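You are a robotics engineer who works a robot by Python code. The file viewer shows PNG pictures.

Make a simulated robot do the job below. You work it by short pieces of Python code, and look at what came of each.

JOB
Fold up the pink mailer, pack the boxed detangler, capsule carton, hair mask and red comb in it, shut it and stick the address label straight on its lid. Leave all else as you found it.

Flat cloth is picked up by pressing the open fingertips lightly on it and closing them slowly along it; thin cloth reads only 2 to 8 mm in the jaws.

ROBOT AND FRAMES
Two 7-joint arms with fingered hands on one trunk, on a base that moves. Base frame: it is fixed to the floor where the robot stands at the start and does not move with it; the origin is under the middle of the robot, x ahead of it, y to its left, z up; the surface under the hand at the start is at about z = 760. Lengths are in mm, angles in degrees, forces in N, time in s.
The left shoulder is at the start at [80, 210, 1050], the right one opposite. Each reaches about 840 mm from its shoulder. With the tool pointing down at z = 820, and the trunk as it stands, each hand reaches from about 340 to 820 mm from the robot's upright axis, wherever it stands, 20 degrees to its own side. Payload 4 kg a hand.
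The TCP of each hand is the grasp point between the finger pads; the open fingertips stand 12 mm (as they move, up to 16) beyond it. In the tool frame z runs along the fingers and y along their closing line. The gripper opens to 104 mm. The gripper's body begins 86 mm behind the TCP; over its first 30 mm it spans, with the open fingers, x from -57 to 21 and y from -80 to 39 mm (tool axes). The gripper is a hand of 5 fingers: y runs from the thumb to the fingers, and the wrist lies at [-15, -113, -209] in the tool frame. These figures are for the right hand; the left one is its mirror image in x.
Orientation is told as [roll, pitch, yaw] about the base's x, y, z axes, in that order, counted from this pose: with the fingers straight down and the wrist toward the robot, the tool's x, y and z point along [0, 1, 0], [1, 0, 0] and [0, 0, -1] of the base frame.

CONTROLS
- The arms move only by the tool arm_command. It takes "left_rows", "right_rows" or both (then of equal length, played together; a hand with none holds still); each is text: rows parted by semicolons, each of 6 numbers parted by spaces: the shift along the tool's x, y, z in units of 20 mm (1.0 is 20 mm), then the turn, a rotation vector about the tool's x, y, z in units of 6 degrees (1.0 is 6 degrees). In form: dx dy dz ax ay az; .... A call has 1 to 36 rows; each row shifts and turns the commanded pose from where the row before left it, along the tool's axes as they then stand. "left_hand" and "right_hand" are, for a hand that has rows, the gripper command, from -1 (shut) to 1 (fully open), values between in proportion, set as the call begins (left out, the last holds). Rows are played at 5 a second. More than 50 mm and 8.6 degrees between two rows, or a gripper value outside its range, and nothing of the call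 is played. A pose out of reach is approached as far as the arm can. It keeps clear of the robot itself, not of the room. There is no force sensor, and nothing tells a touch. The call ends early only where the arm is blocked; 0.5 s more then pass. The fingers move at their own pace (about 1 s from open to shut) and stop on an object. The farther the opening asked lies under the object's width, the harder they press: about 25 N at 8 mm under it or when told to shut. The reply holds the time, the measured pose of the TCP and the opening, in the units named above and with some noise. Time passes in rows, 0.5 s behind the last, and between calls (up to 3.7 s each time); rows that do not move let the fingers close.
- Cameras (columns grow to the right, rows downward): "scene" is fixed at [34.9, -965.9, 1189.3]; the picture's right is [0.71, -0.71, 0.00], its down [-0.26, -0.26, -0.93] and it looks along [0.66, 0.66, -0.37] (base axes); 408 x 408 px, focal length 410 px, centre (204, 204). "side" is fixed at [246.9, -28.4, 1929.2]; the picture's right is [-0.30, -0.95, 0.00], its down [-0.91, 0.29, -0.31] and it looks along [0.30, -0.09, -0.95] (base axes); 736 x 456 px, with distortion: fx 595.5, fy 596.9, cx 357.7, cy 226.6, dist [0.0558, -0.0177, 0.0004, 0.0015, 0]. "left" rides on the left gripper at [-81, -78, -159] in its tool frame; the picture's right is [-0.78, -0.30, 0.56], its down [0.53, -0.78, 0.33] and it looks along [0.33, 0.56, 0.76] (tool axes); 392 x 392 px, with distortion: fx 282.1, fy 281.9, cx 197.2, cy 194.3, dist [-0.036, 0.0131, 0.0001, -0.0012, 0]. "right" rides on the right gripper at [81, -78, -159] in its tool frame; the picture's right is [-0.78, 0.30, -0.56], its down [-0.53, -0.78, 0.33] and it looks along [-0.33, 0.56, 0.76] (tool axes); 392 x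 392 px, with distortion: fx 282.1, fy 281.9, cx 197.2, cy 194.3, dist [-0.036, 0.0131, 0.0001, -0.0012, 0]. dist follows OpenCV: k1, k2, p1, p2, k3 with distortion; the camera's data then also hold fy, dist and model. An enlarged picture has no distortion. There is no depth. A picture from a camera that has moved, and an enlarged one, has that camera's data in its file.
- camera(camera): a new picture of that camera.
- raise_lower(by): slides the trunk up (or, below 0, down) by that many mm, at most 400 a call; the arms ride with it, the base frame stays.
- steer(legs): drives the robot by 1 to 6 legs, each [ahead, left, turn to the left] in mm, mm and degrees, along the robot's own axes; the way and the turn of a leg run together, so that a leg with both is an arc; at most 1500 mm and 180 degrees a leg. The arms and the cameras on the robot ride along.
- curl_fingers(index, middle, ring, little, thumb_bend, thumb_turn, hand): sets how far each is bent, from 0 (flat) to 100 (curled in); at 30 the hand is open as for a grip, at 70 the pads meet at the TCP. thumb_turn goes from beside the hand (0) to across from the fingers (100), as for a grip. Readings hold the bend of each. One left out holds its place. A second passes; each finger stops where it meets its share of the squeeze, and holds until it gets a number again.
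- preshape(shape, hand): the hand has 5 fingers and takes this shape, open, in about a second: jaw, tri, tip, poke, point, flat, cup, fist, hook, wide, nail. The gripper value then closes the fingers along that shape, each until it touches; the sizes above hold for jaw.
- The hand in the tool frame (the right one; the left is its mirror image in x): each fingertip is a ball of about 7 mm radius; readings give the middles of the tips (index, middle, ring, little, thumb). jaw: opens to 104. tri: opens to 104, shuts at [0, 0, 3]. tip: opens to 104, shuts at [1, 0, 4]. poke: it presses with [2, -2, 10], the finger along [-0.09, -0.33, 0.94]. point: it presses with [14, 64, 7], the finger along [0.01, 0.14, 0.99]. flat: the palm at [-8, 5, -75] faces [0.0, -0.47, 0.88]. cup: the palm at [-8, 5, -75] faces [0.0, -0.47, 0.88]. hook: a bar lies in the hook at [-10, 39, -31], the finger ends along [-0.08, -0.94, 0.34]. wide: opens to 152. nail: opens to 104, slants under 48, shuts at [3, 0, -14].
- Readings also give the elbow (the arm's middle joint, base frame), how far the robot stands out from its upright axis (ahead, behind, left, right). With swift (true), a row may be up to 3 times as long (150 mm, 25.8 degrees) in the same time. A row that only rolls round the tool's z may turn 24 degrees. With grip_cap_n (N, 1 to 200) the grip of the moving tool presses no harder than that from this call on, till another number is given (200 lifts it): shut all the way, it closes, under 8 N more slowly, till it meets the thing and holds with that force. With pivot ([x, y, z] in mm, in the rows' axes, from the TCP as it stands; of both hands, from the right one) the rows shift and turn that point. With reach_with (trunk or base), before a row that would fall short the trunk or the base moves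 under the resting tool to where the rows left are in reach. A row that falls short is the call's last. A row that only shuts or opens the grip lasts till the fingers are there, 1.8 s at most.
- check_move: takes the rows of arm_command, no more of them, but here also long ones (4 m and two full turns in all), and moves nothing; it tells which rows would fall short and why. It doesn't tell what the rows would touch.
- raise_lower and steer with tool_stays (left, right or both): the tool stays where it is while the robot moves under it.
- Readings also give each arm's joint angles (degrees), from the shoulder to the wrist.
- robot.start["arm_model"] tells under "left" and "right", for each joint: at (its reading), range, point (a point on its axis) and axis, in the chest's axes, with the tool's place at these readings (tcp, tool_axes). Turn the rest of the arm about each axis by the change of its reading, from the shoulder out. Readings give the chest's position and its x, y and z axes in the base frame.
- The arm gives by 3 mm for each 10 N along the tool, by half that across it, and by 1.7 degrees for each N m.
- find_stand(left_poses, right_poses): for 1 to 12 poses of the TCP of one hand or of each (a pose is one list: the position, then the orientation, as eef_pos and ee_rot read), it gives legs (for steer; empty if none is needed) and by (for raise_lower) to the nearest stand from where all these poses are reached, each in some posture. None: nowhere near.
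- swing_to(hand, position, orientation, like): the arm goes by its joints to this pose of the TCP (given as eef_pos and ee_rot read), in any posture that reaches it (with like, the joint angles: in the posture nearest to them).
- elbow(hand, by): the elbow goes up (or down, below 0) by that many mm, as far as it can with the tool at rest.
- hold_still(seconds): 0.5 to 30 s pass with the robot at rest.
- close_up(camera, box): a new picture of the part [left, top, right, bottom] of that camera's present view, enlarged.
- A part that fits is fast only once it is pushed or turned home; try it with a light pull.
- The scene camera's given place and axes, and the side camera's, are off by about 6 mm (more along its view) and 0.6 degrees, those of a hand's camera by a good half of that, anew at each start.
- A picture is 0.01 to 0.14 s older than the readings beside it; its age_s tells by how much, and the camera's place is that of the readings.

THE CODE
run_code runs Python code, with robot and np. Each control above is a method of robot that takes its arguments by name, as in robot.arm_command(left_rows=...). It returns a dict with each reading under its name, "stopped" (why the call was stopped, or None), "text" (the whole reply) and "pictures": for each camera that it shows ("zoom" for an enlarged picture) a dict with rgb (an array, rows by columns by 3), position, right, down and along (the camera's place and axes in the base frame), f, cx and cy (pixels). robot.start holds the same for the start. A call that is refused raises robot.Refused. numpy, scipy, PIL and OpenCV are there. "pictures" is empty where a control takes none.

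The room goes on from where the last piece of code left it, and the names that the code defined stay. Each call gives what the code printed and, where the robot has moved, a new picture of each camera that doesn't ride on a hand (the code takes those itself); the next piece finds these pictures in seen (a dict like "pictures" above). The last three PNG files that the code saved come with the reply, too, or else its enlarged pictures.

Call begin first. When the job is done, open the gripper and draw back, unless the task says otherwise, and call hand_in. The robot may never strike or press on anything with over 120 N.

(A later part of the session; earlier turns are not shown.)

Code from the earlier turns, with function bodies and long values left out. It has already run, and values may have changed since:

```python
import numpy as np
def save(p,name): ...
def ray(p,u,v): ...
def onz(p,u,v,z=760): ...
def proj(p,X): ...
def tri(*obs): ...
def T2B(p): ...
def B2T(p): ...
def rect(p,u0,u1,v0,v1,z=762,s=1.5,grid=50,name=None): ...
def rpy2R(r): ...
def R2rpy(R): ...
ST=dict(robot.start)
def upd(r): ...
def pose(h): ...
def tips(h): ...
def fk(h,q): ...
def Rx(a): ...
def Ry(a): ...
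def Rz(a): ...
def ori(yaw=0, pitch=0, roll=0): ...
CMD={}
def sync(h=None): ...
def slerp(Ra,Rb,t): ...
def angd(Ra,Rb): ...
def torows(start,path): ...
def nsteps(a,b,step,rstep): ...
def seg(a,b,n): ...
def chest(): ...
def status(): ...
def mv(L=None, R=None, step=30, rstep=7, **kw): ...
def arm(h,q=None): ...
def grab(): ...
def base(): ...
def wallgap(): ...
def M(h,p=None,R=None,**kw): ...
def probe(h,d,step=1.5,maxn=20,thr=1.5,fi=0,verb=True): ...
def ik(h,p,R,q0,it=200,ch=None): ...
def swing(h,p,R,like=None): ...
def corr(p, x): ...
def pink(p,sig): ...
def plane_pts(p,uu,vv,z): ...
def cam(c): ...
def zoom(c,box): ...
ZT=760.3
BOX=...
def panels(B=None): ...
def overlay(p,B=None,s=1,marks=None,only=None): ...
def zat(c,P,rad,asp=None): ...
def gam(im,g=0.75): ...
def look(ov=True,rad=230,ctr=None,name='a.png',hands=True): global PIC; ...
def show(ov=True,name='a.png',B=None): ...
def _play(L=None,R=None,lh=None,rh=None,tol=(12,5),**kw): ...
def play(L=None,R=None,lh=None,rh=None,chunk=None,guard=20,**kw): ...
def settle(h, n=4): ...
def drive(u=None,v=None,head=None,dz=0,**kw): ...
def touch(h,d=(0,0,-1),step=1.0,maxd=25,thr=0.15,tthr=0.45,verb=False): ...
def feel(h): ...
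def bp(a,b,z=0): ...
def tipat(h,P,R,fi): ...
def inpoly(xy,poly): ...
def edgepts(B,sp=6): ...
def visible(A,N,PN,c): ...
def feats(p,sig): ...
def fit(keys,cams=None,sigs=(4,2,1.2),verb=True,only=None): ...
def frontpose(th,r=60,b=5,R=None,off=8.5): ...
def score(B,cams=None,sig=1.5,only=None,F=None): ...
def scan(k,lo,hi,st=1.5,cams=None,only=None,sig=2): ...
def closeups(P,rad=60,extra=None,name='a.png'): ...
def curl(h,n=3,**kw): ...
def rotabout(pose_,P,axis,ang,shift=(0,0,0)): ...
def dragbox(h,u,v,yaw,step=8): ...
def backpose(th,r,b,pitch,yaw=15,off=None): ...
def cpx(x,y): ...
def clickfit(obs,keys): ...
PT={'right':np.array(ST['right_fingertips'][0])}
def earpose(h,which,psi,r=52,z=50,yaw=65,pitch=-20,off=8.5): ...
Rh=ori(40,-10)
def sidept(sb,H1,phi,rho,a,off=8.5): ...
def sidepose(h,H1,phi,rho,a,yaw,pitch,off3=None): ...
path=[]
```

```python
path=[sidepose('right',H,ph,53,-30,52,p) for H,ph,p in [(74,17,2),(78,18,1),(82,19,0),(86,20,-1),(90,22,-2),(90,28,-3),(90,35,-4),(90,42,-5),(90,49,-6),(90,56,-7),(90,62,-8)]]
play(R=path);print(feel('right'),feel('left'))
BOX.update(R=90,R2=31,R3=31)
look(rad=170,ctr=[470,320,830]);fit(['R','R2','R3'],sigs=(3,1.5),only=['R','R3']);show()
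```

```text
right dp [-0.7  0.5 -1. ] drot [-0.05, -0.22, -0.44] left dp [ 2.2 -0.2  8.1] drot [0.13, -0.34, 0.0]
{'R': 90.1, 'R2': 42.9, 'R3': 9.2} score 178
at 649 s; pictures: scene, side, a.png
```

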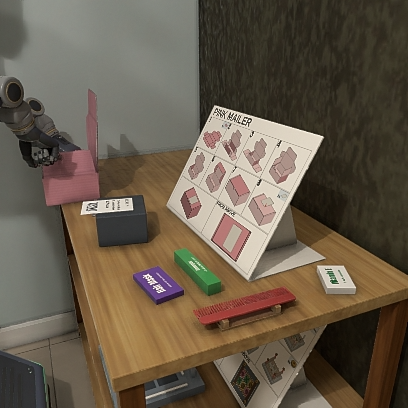

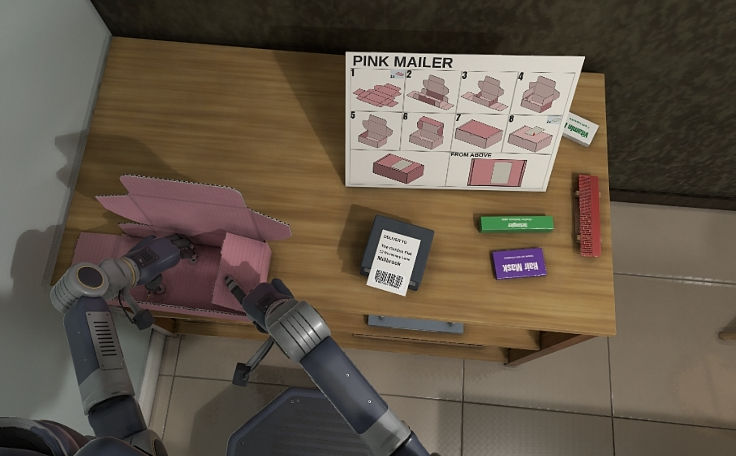

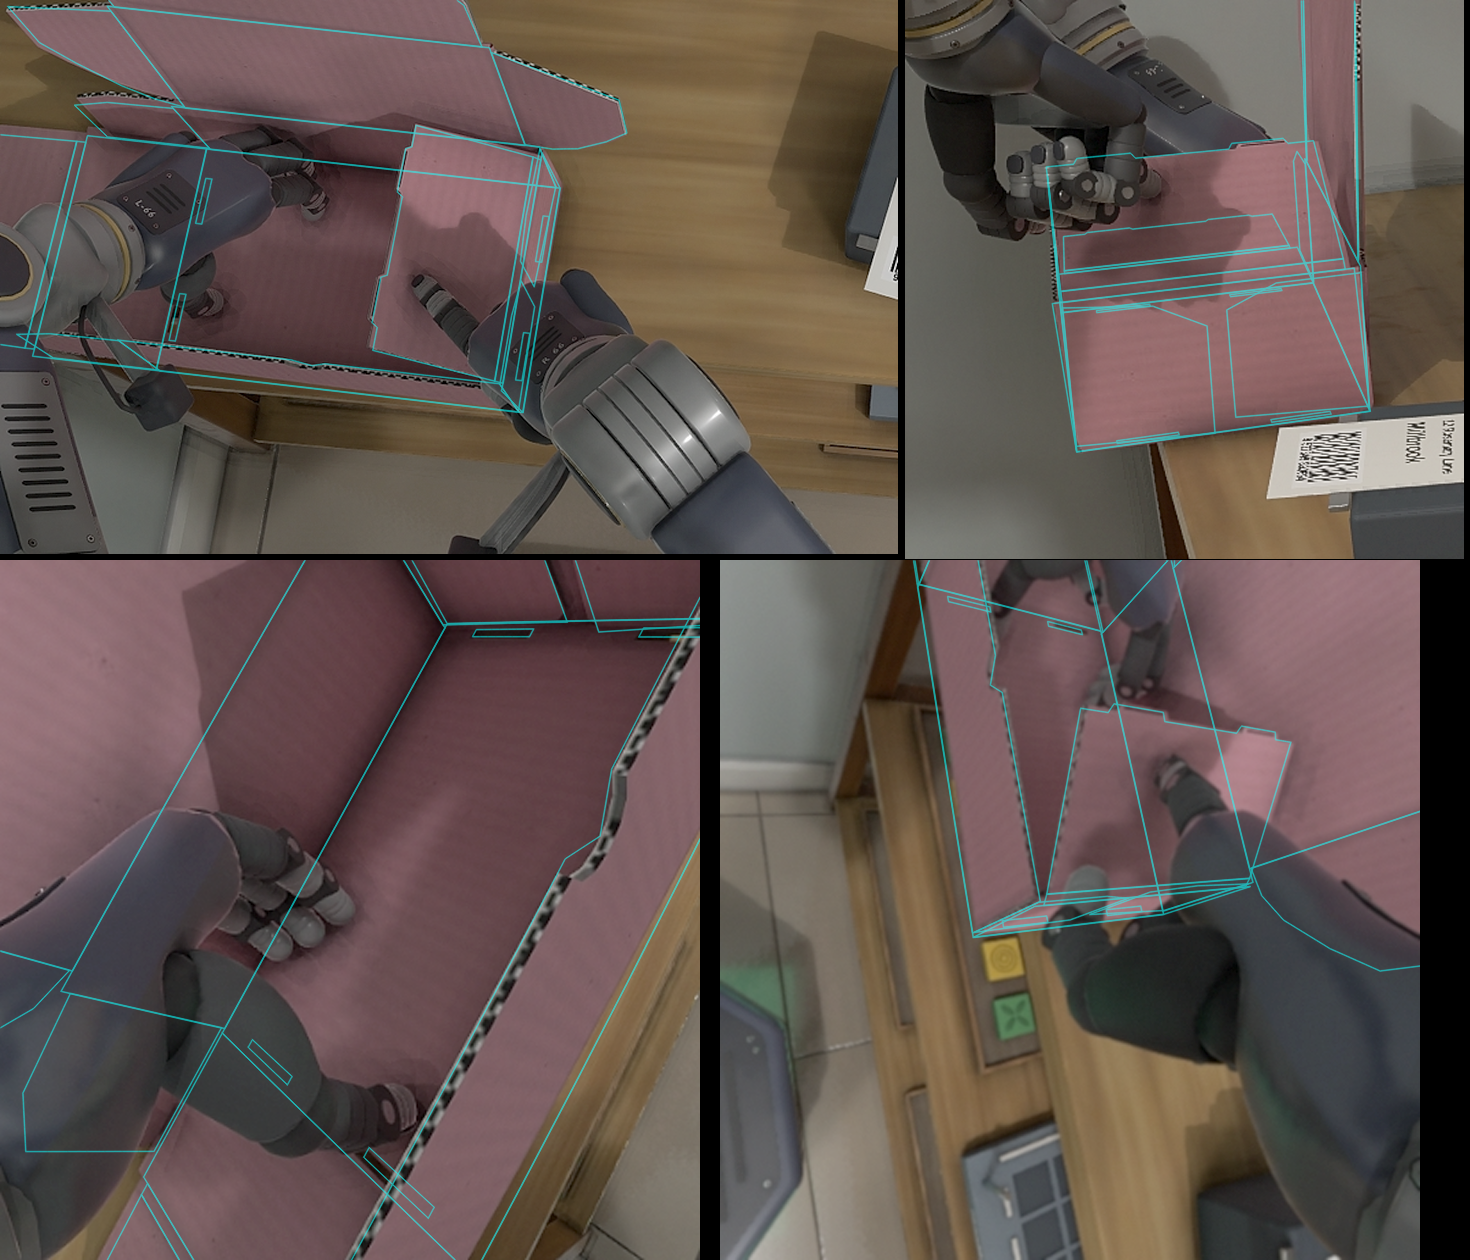

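```python
path=[sidepose('right',90,ph,54,-28,52,-8-(ph-62)*0.38) for ph in range(68,111,6)]
play(R=path);print(feel('right'),feel('left'))
BOX.update(R=89,R2=52,R3=52)
look(rad=170,ctr=[470,320,830]);fit(['R','R2','R3'],sigs=(3,1.5),only=['R','R3']);show()
```

```text
right dp [1.5 2.1 0.9] drot [0.11, -0.09, -0.07] left dp [ 2.3 -0.   8.1] drot [0.13, -0.34, 0.0]
{'R': 87.3, 'R2': 87.2, 'R3': 23.0} score 134
at 651 s; pictures: scene, side, a.png
```

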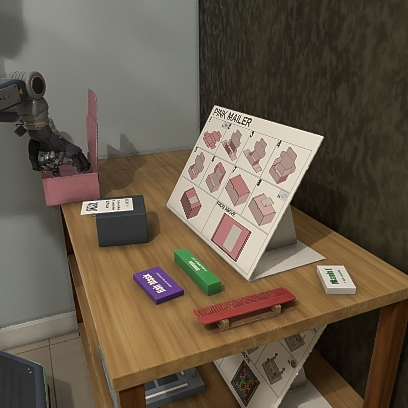

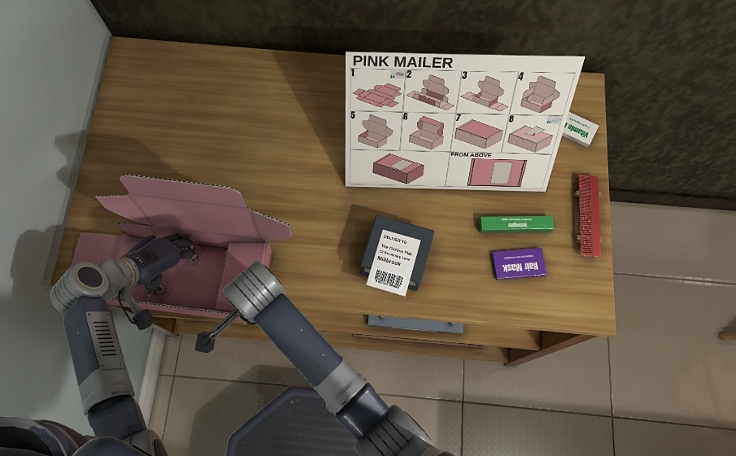

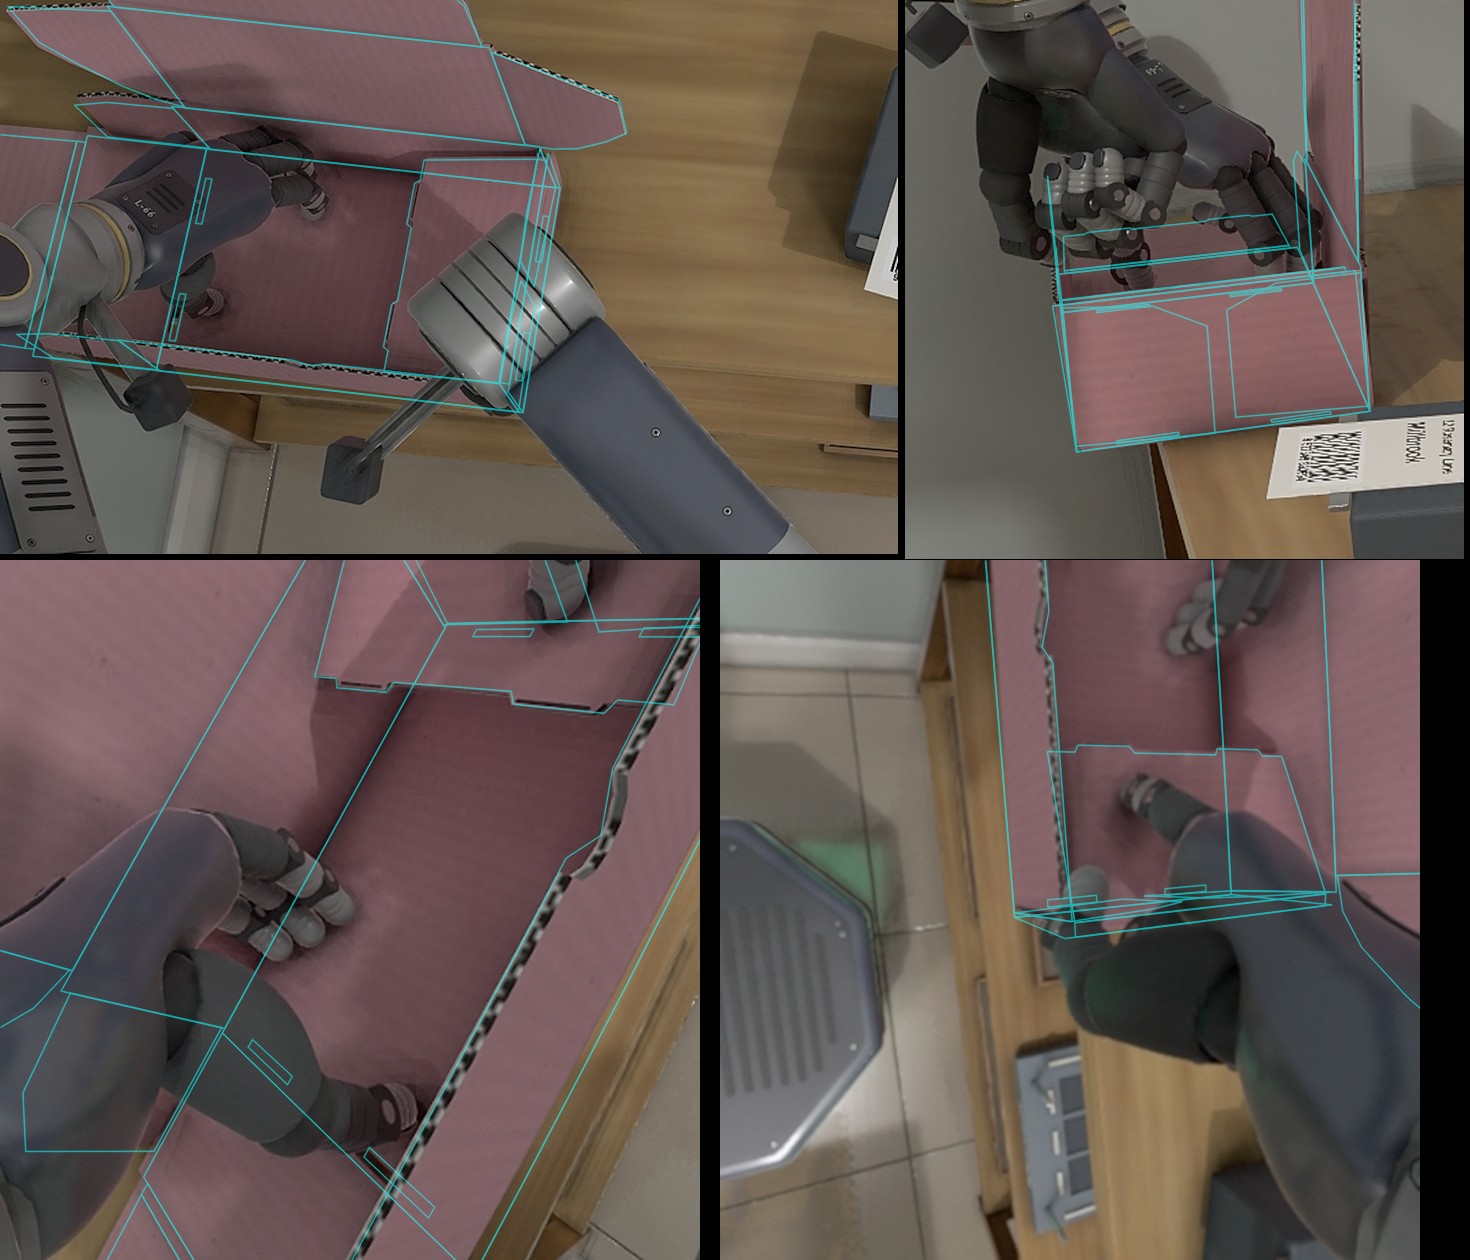

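```python
play(R=[sidepose('right',90,ph,54,-28,52,p) for ph,p in [(114,-29),(118,-32),(122,-35)]]);print(feel('right'))
play(R=[sidepose('right',H,ph,54,-28,52,p) for H,ph,p in [(90,114,-30),(90,104,-25),(90,92,-20),(88,80,-15),(82,70,-10),(74,62,-6),(66,55,-2),(58,48,0),(50,40,2)]])
mv(R=(CMD['right'][0]+[-25,-25,25],None))
BOX.update(R=62,R2=35,R3=35)
look(rad=190,ctr=[470,300,830]);
F_={c:feats(PIC[c],2.5) for c in PIC};best=[]
for H in range(50,92,2):
    for ph in range(40,125,3):
        best.append((score({**BOX,'R':H,'R2':ph/2,'R3':ph/2},['scene','right','side'],only=['R','R3'],F=F_),H,ph))
best.sort(reverse=True);print(best[:4]);BOX.update(R=best[0][1],R2=best[0][2]/2,R3=best[0][2]/2);show();status()
```

```text
right dp [ 1.6 -0.  -0.5] drot [0.15, 0.19, 0.16]
[(np.float64(243.29880697662182), 66, 73), (np.float64(243.05294484913554), 66, 70), (np.float64(241.73815038251513), 64, 73), (np.float64(240.4164269565336), 64, 76)]
left p [488.7 454.3 775.4] err [ 2.2 -0.2  8.1] 0.5 elb [ 147.8  380.1 1016.8] q [ 65   4 -35  76  39 -68 -77] gap 68.7
right p [373.3 105.6 876.6] err [0.5 1.2 0.6] 0.3 elb [  41.8 -129.6 1046.5] q [-38 -23  12 116  23 -59 -29] gap 50.9
at 656 s; pictures: scene, side, a.png
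```

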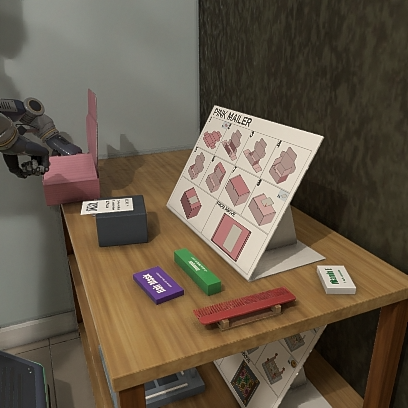

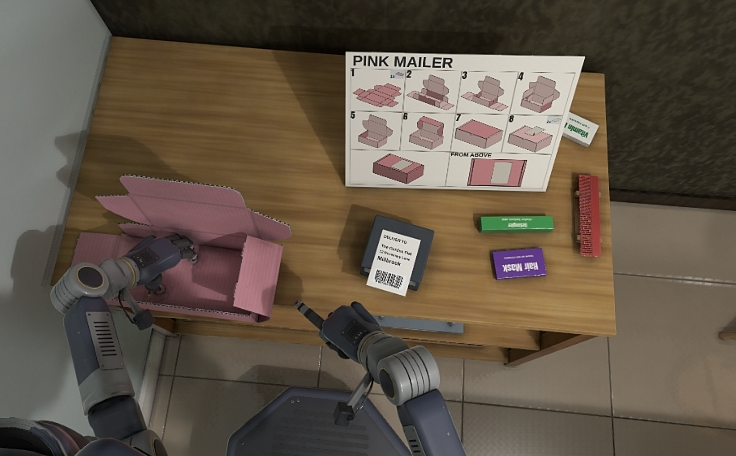

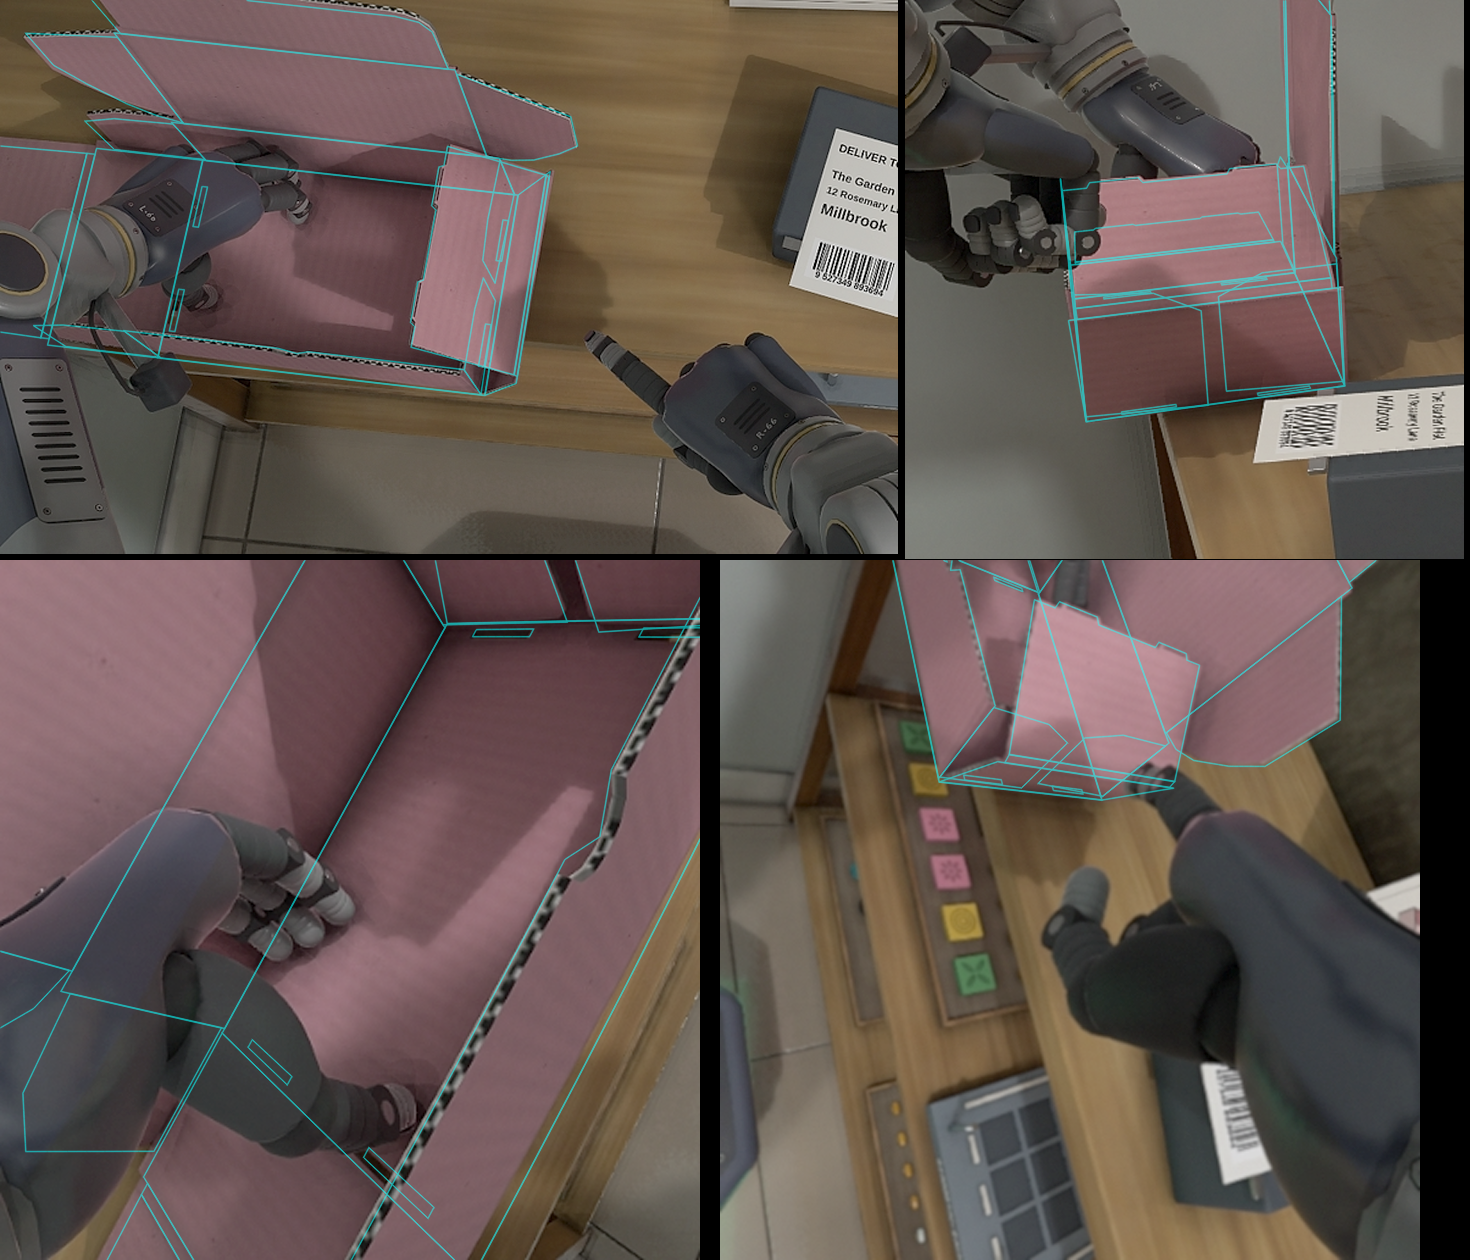

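```python
upd(robot.preshape(shape='jaw',hand='right'));M('right',rh=1.0);M('right');print(ST['right_fingertips'])
def jawpose(h,Ft,Tt,a=-3):
    sb=-1 if h=='right' else 1;Ft=np.array(Ft,float);Tt=np.array(Tt,float)
    d=Ft-Tt;pitch=np.degrees(np.arctan2(d[1],d[0]));m=(Ft+Tt)/2
    Rh=ori(BOX['yaw']-sb*90,pitch)
    return (bp(a,sb*(115.5-m[0]),1.3+m[1])-Rh@np.array([0,0,3.5]),Rh),(np.linalg.norm(d)-14.5)/52-1
def ft(H1,phi,rho=55,off=8.5):
    e=lambda t:np.array([-np.cos(np.radians(t)),np.sin(np.radians(t))]);al=H1+phi
    return 78.5*e(H1)+6*e(H1+phi/2)+rho*e(al)+off*np.array([-np.sin(np.radians(al)),-np.cos(np.radians(al))])
def openjaw(h,F_,pitch): 
    F_=np.array(F_,float);return jawpose(h,F_,F_-118.5*np.array([np.cos(np.radians(pitch)),np.sin(np.radians(pitch))]))[0]
p0=openjaw('right',(-25,165),18)
mv(R=((CMD['right'][0]+[20,0,60]),ori(70,10)));mv(R=p0);status();print(settle('right'))
mv(R=openjaw('right',ft(66,72,off=14),20),step=12)
play(R=[openjaw('right',ft(H,ph),p) for H,ph,p in [(68,73,20),(74,75,20),(80,77,20),(86,80,20),(90,83,19),(90,90,18),(90,97,17),(90,104,16),(90,110,15)]]);print(feel('right'),feel('left'));status()
BOX.update(R=89,R2=55,R3=55)
look(rad=170,ctr=[470,300,830]);show()
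```

```text
[[5.8, 58.1, 3.1], [-10.6, 58.4, 4.0], [-26.3, 59.2, -0.6], [-42.6, 57.4, -19.4], [0.7, -60.0, 2.7]]
left p [488.5 454.9 774.5] err [1.9 0.4 7.2] 0.4 elb [ 145.8  380.3 1015.7] q [ 65   4 -35  77  39 -68 -77] gap 68.6
right p [475.1 193.5 910.1] err [ 1.5  1.9 -1.5] 0.4 elb [ 195.    -9.3 1021.8] q [-36  15  29  84  47 -88 -80] gap 103.9
[ 1.4  1.5 -0.8]
right dp [-0.1  1.5  1.3] drot [0.3, -0.1, 0.11] left dp [1.9 0.4 7.2] drot [0.13, -0.34, -0.1]
left p [488.5 454.9 774.5] err [1.9 0.4 7.2] 0.4 elb [ 146.6  378.  1015.1] q [ 65   4 -35  77  39 -68 -77] gap 68.6
right p [474.5 277.  822.1] err [-0.1  1.5  1.3] 0.3 elb [ 205.7   11.6 1026.5] q [-44  19  27  63  44 -68 -85] gap 104.0
at 665 s; pictures: scene, side, a.png
```

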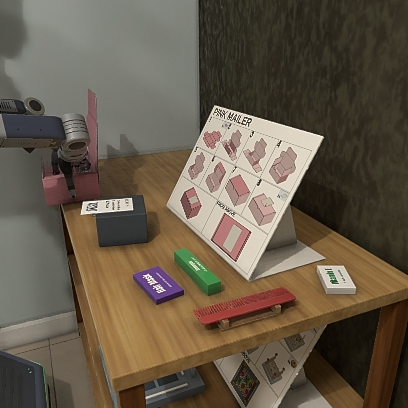

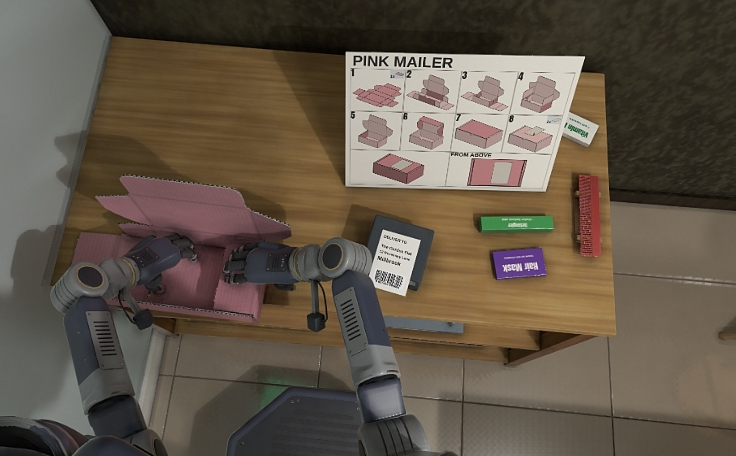

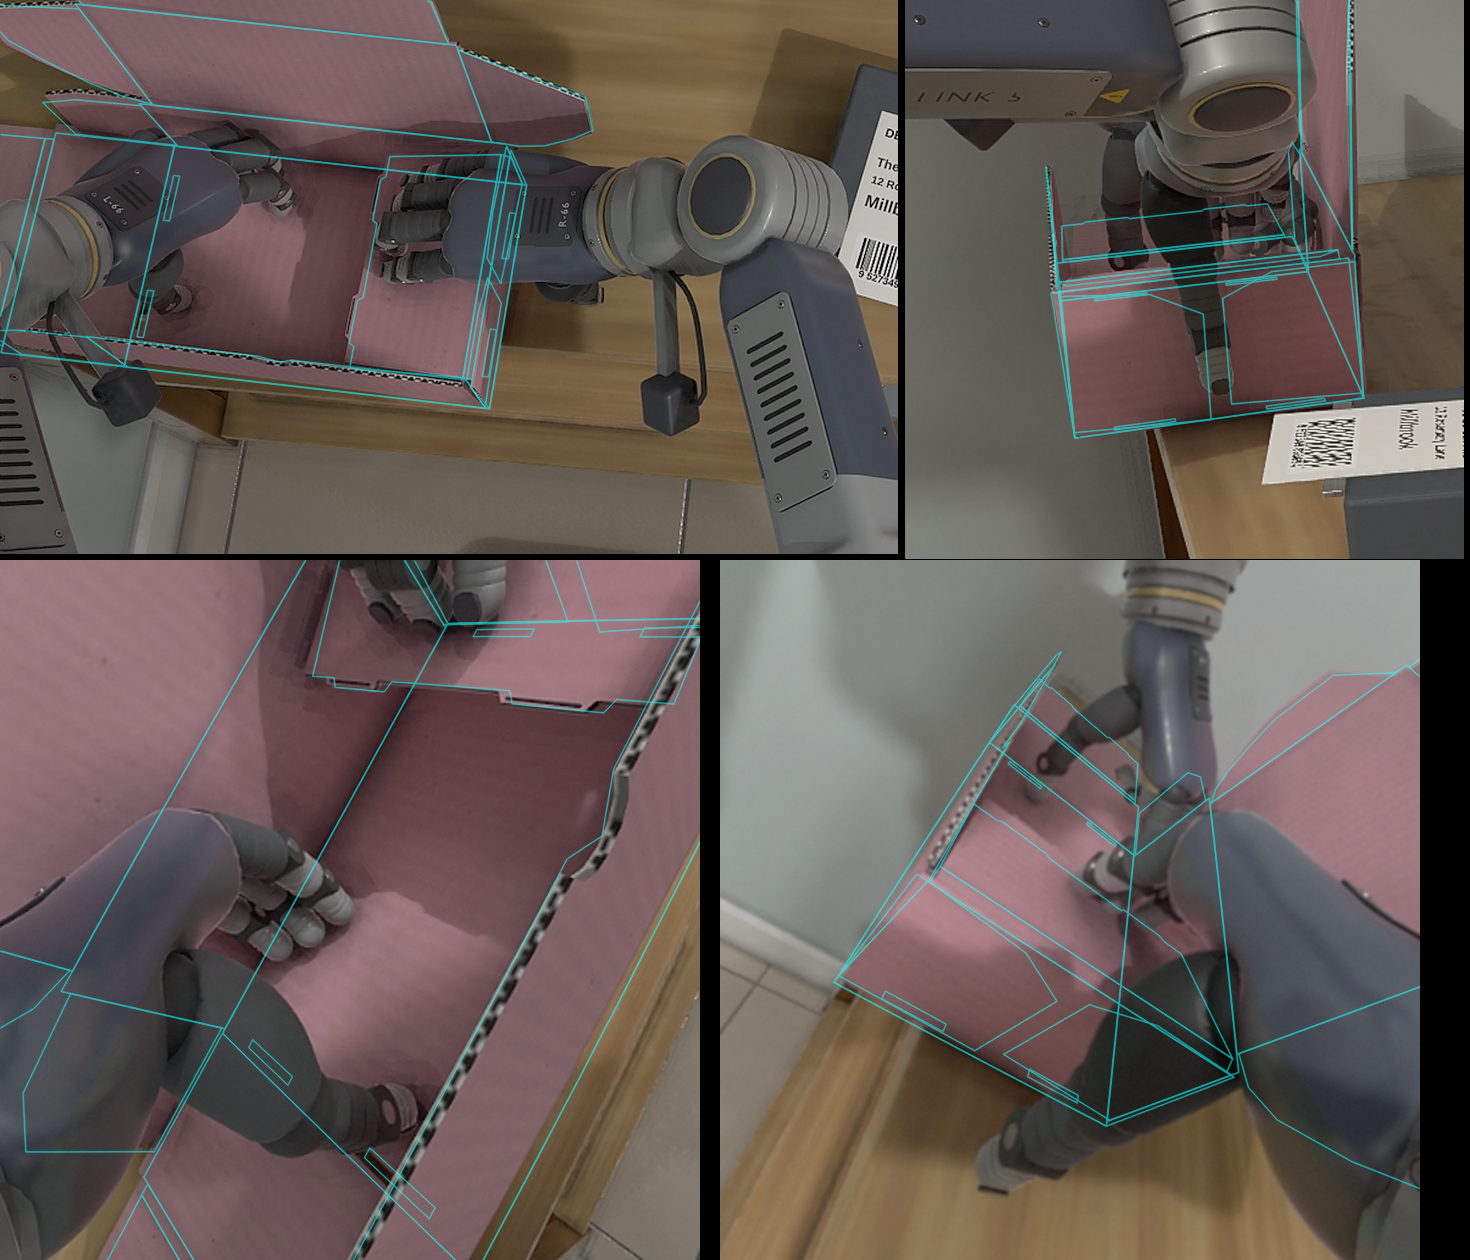

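```python
import inspect
status()
print(BOX)
```

```text
left p [488.5 454.9 774.5] err [1.9 0.4 7.2] 0.4 elb [ 146.6  378.  1015.1] q [ 65   4 -35  77  39 -68 -77] gap 68.6
right p [474.5 277.  822.1] err [-0.1  1.5  1.3] 0.3 elb [ 205.7   11.6 1026.5] q [-44  19  27  63  44 -68 -85] gap 104.0
{'u': 478.8317233548176, 'v': 389.5766542115693, 'yaw': -0.6329539875413912, 'z': 761.6, 'pitch': 0, 'roll': 0, 'F': 93.24100260734558, 'B': 87.47191787210676, 'lid': -2.6191067227211864, 'tuck': 2.460621640822305, 'FL': 0, 'FR': 91.22447917864697, 'BL': 0, 'BR': 92.1782648577015, 'L': 0, 'R': 89, 'L2': 0, 'R2': 55, 'L3': 0, 'R3': 55, 'lidL': -5.752361571043913, 'lidR': 7.5931204557795215}
at 665 s; pictures: none, as the robot has not moved
```

```python
look(False,rad=200,ctr=bp(0,-80,40))
print(ft(90,110),ft(90,120))
```

```text
[59.5 71.1] [57.1 61.4]
at 665 s; pictures: a.png
```

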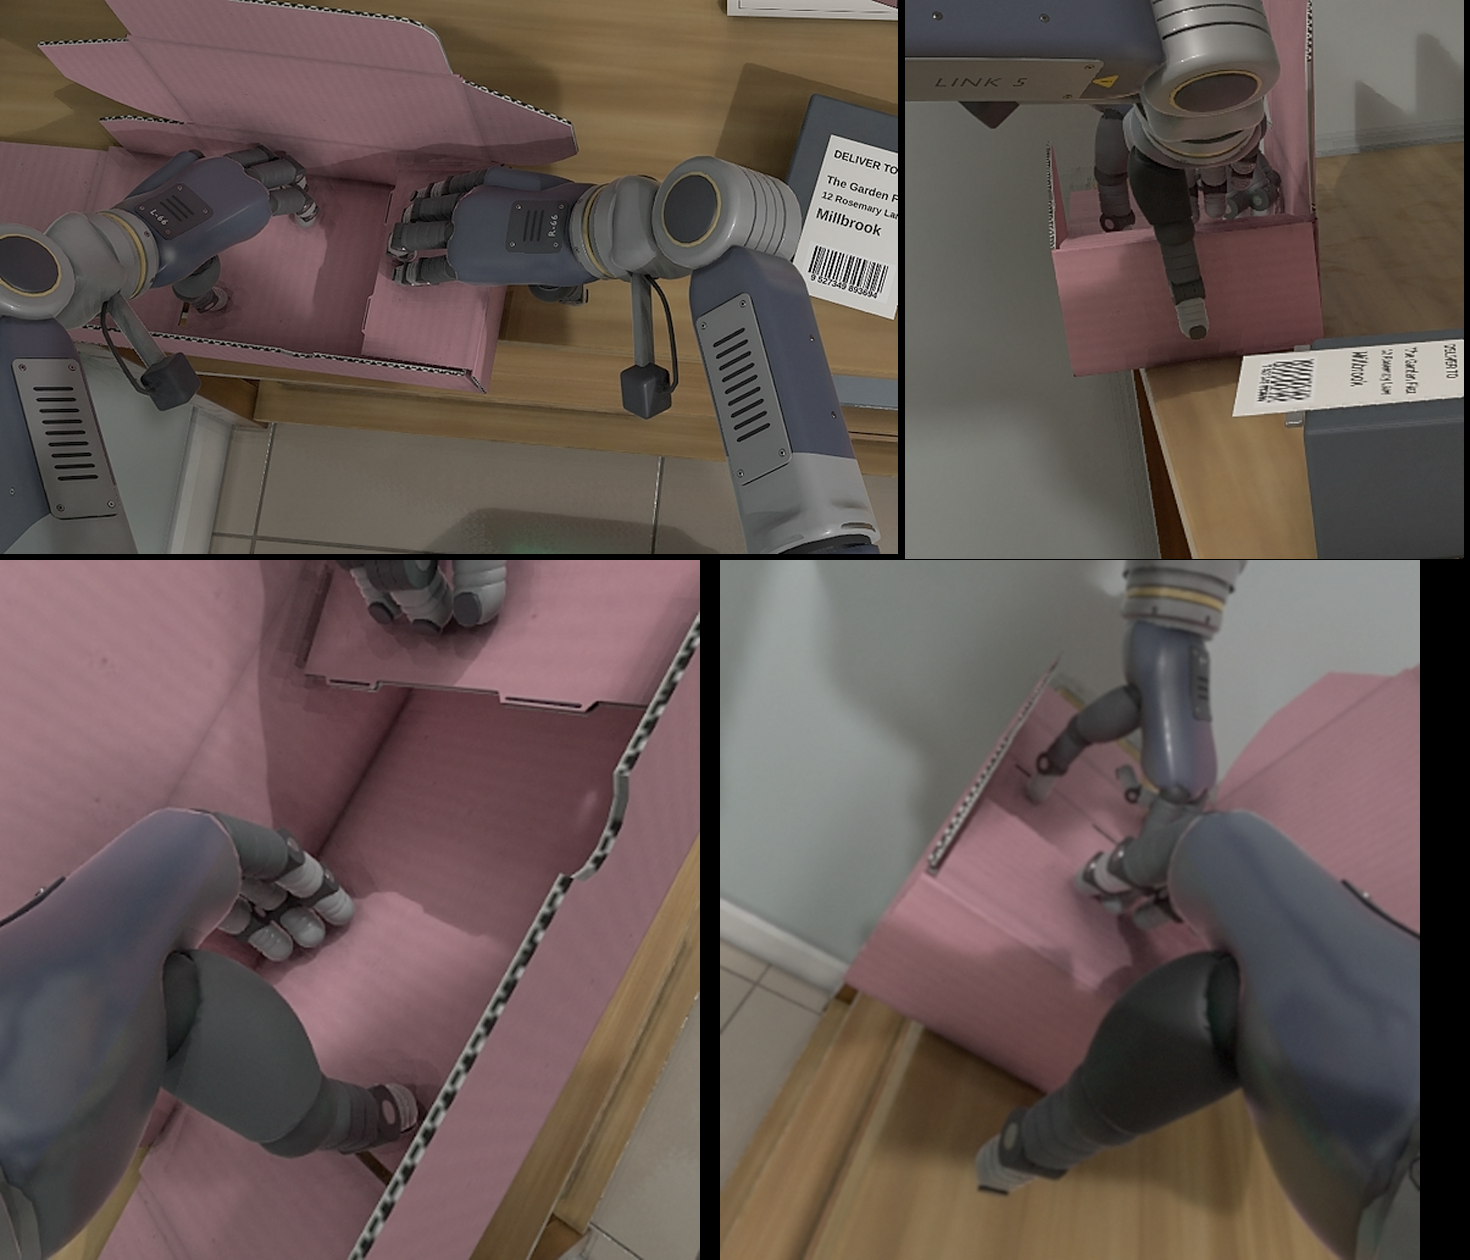

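```python
def jstep(h,Ft,Tt,a=-3,**kw):
    ps,g=jawpose(h,Ft,Tt,a)
    k={'rh':g} if h=='right' else {'lh':g}
    M(h,ps[0],ps[1],step=8,rstep=3,**k,**kw)
    print('g %.2f'%g,'gap',ST[h+'_finger_gap'],feel(h))
jstep('right',ft(90,113),(-40,42))
jstep('right',ft(90,116),(-25,43))
jstep('right',ft(90,120),(-11,44))
look(False,rad=200,ctr=bp(0,-80,40))
```

```text
g 0.69 gap 93.8 right dp [-0.6 -0.6 -0.8] drot [0.2, 0.09, -0.04]
g 0.38 gap 88.3 right dp [0.4 0.4 1.2] drot [-0.04, 0.0, 0.03]
g 0.07 gap 75.5 right dp [-1.  -1.4 -0.3] drot [0.09, -0.19, 0.18]
at 668 s; pictures: scene, side, a.png
```

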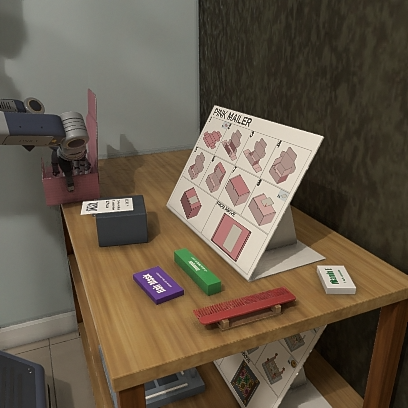

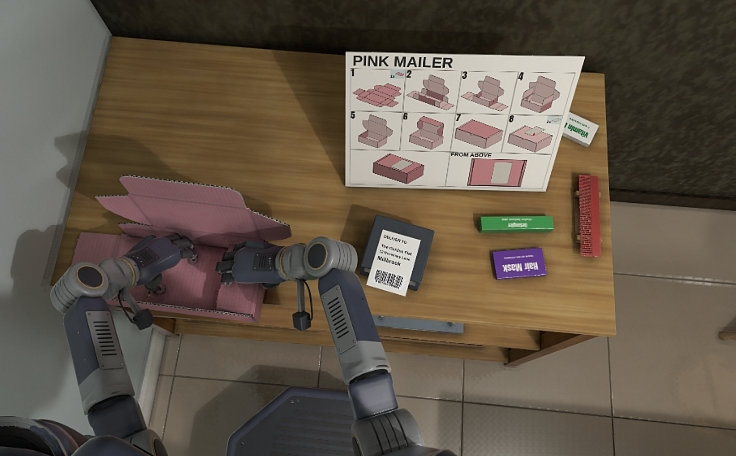

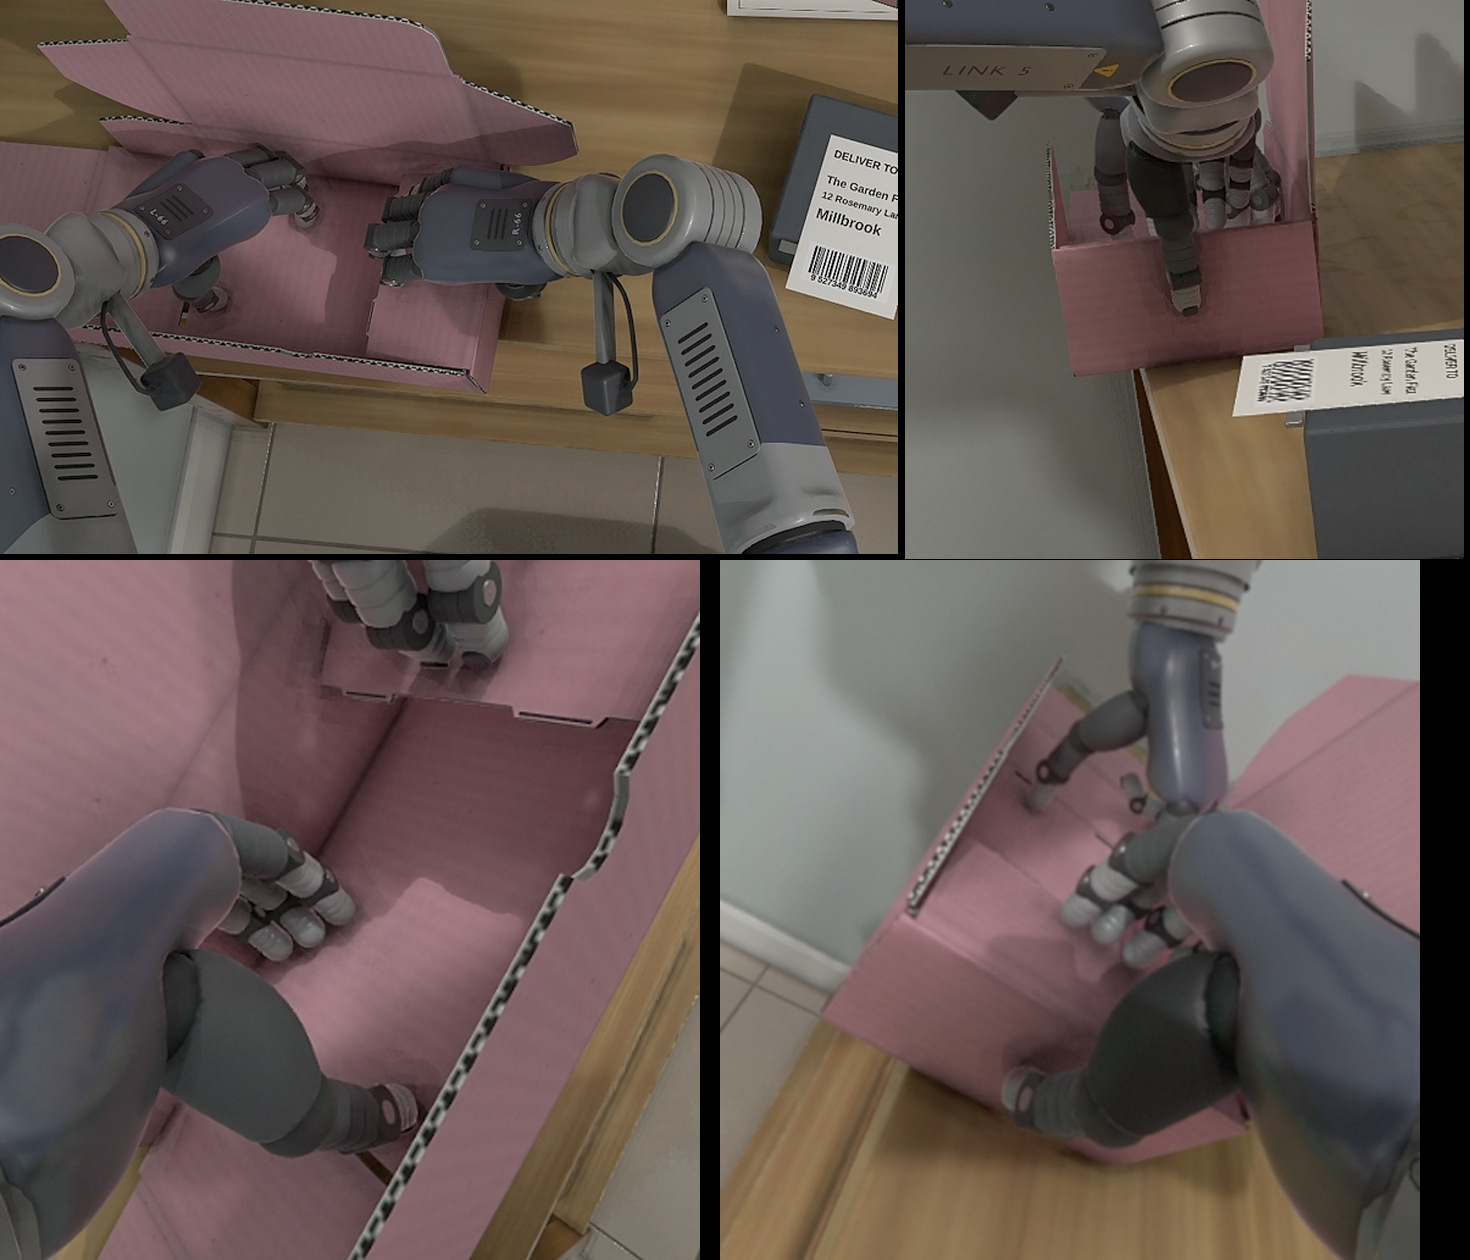

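```python
def boxc(P): 
    return Rz(-BOX['yaw'])@(np.array(P)-np.array([BOX['u'],BOX['v'],ZT]))
upd(robot.hold_still(seconds=0.5))
print(ST['right_finger_gap'],ST['right_fingertips'],ST['right_bend'])
print([np.round(boxc(t)) for t in tips('right')])
print(feel('right'))
```

```text
50.6 [[6.1, 32.8, 4.4], [-10.9, 33.8, 4.4], [-26.8, 28.7, 0.0], [-43.5, 29.7, -11.6], [-0.3, -32.3, 2.3]] [50.0, 49.0, 54.0, 54.0, 51.0, 100.0]
[array([-10., -62.,  61.]), array([  7., -61.,  62.]), array([ 23., -67.,  65.]), array([ 40., -69.,  76.]), array([  -3., -126.,   47.])]
right dp [-0.7 -1.5  0. ] drot [0.09, -0.19, 0.08]
at 670 s; pictures: scene, side
```

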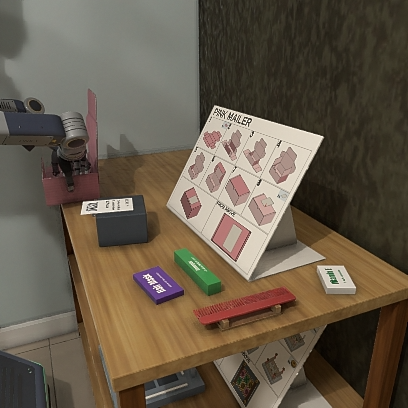

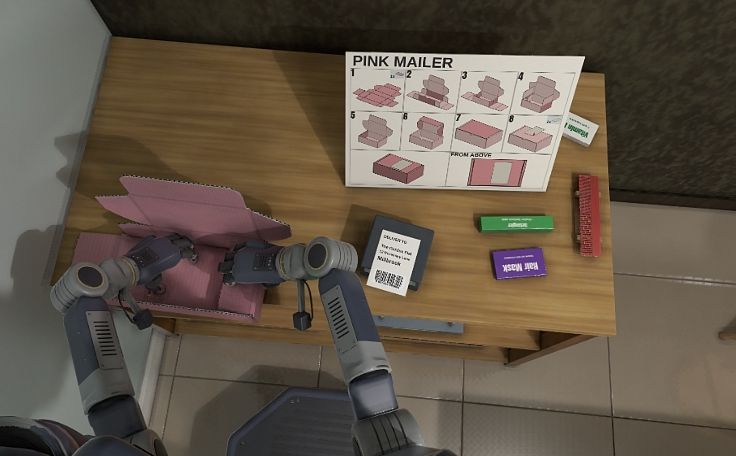

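```python
def jstep(h,Ft,Tt,a=-3,wait=0.5,**kw):
    ps,g=jawpose(h,Ft,Tt,a)
    k={'rh':g} if h=='right' else {'lh':g}
    M(h,ps[0],ps[1],step=5,rstep=2.5,**k,**kw)
    if wait: upd(robot.hold_still(seconds=wait))
    t=tips(h);s=-1 if h=='right' else 1
    f=lambda P:(round(115.5-s*boxc(P)[1]),round(boxc(P)[2]-1.3))
    print('g %.2f'%g,'gap',ST[h+'_finger_gap'],'want',np.round(Ft),np.round(Tt),'F',f(t[0]),f(t[1]),'T',f(t[4]),feel(h))
jstep('right',ft(90,128),(-9,40))
jstep('right',ft(90,136),(-8.5,38))
look(False,rad=200,ctr=bp(0,-80,40))
```

```text
g -0.04 gap 50.3 want [54. 54.] [-9 40] F (56, 55) (57, 55) T (-8, 43) right dp [0.3 0.9 1.8] drot [0.29, -0.1, 0.01]
g -0.14 gap 43.0 want [50. 47.] [-8. 38.] F (50, 47) (51, 48) T (-7, 40) right dp [0.4 0.5 1.1] drot [0.15, -0.2, -0.1]
at 672 s; pictures: scene, side, a.png
```

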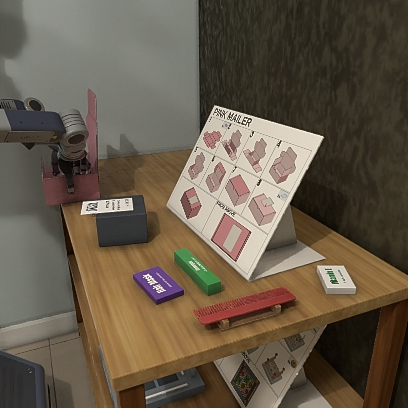

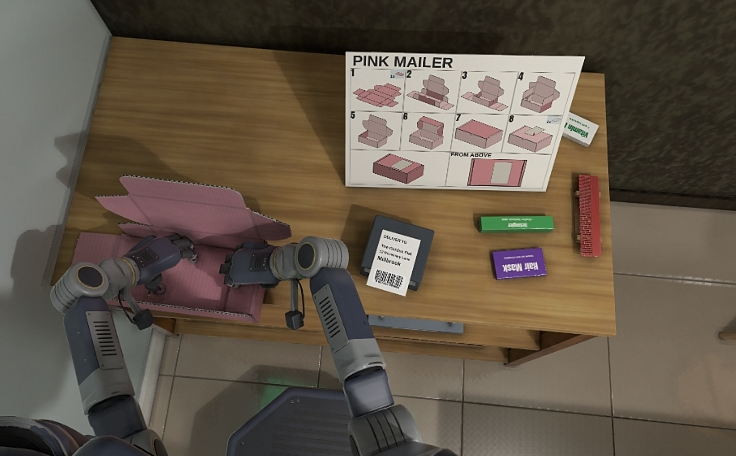

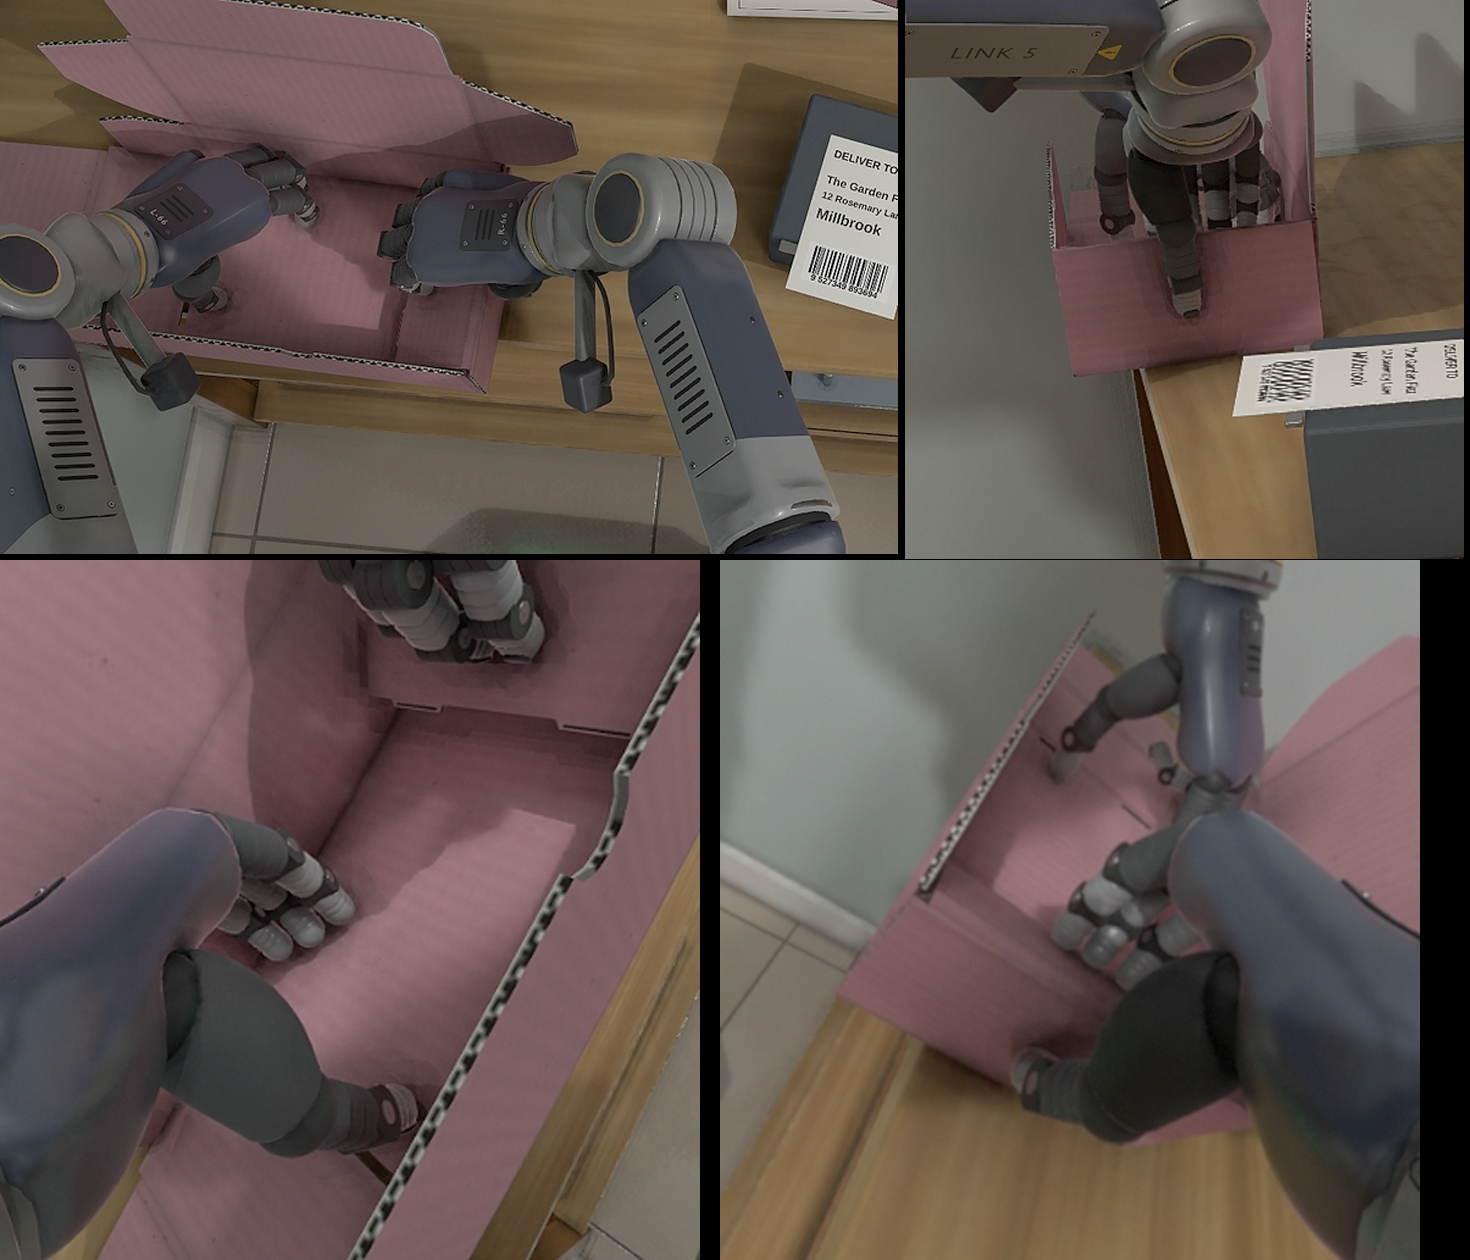

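```python
jstep('right',ft(90,144),(-8.5,36))
jstep('right',ft(90,152),(-8.5,34))
jstep('right',ft(90,160),(-8.5,32))
look(False,rad=200,ctr=bp(0,-80,40))
```

```text
g -0.25 gap 38.8 want [45. 41.] [-8. 36.] F (44, 41) (46, 41) T (-7, 37) right dp [ 0.2 -0.4  0.4] drot [0.01, 0.1, -0.06]
g -0.36 gap 35.3 want [39. 35.] [-8. 34.] F (40, 35) (40, 36) T (-6, 34) right dp [-0.3  0.4 -0.8] drot [0.14, -0.1, 0.03]
g -0.49 gap 27.8 want [33. 31.] [-8. 32.] F (32, 33) (33, 31) T (-8, 34) right dp [ 0.2 -0.6  1.7] drot [0.21, -0.1, -0.16]
at 677 s; pictures: scene, side, a.png
```

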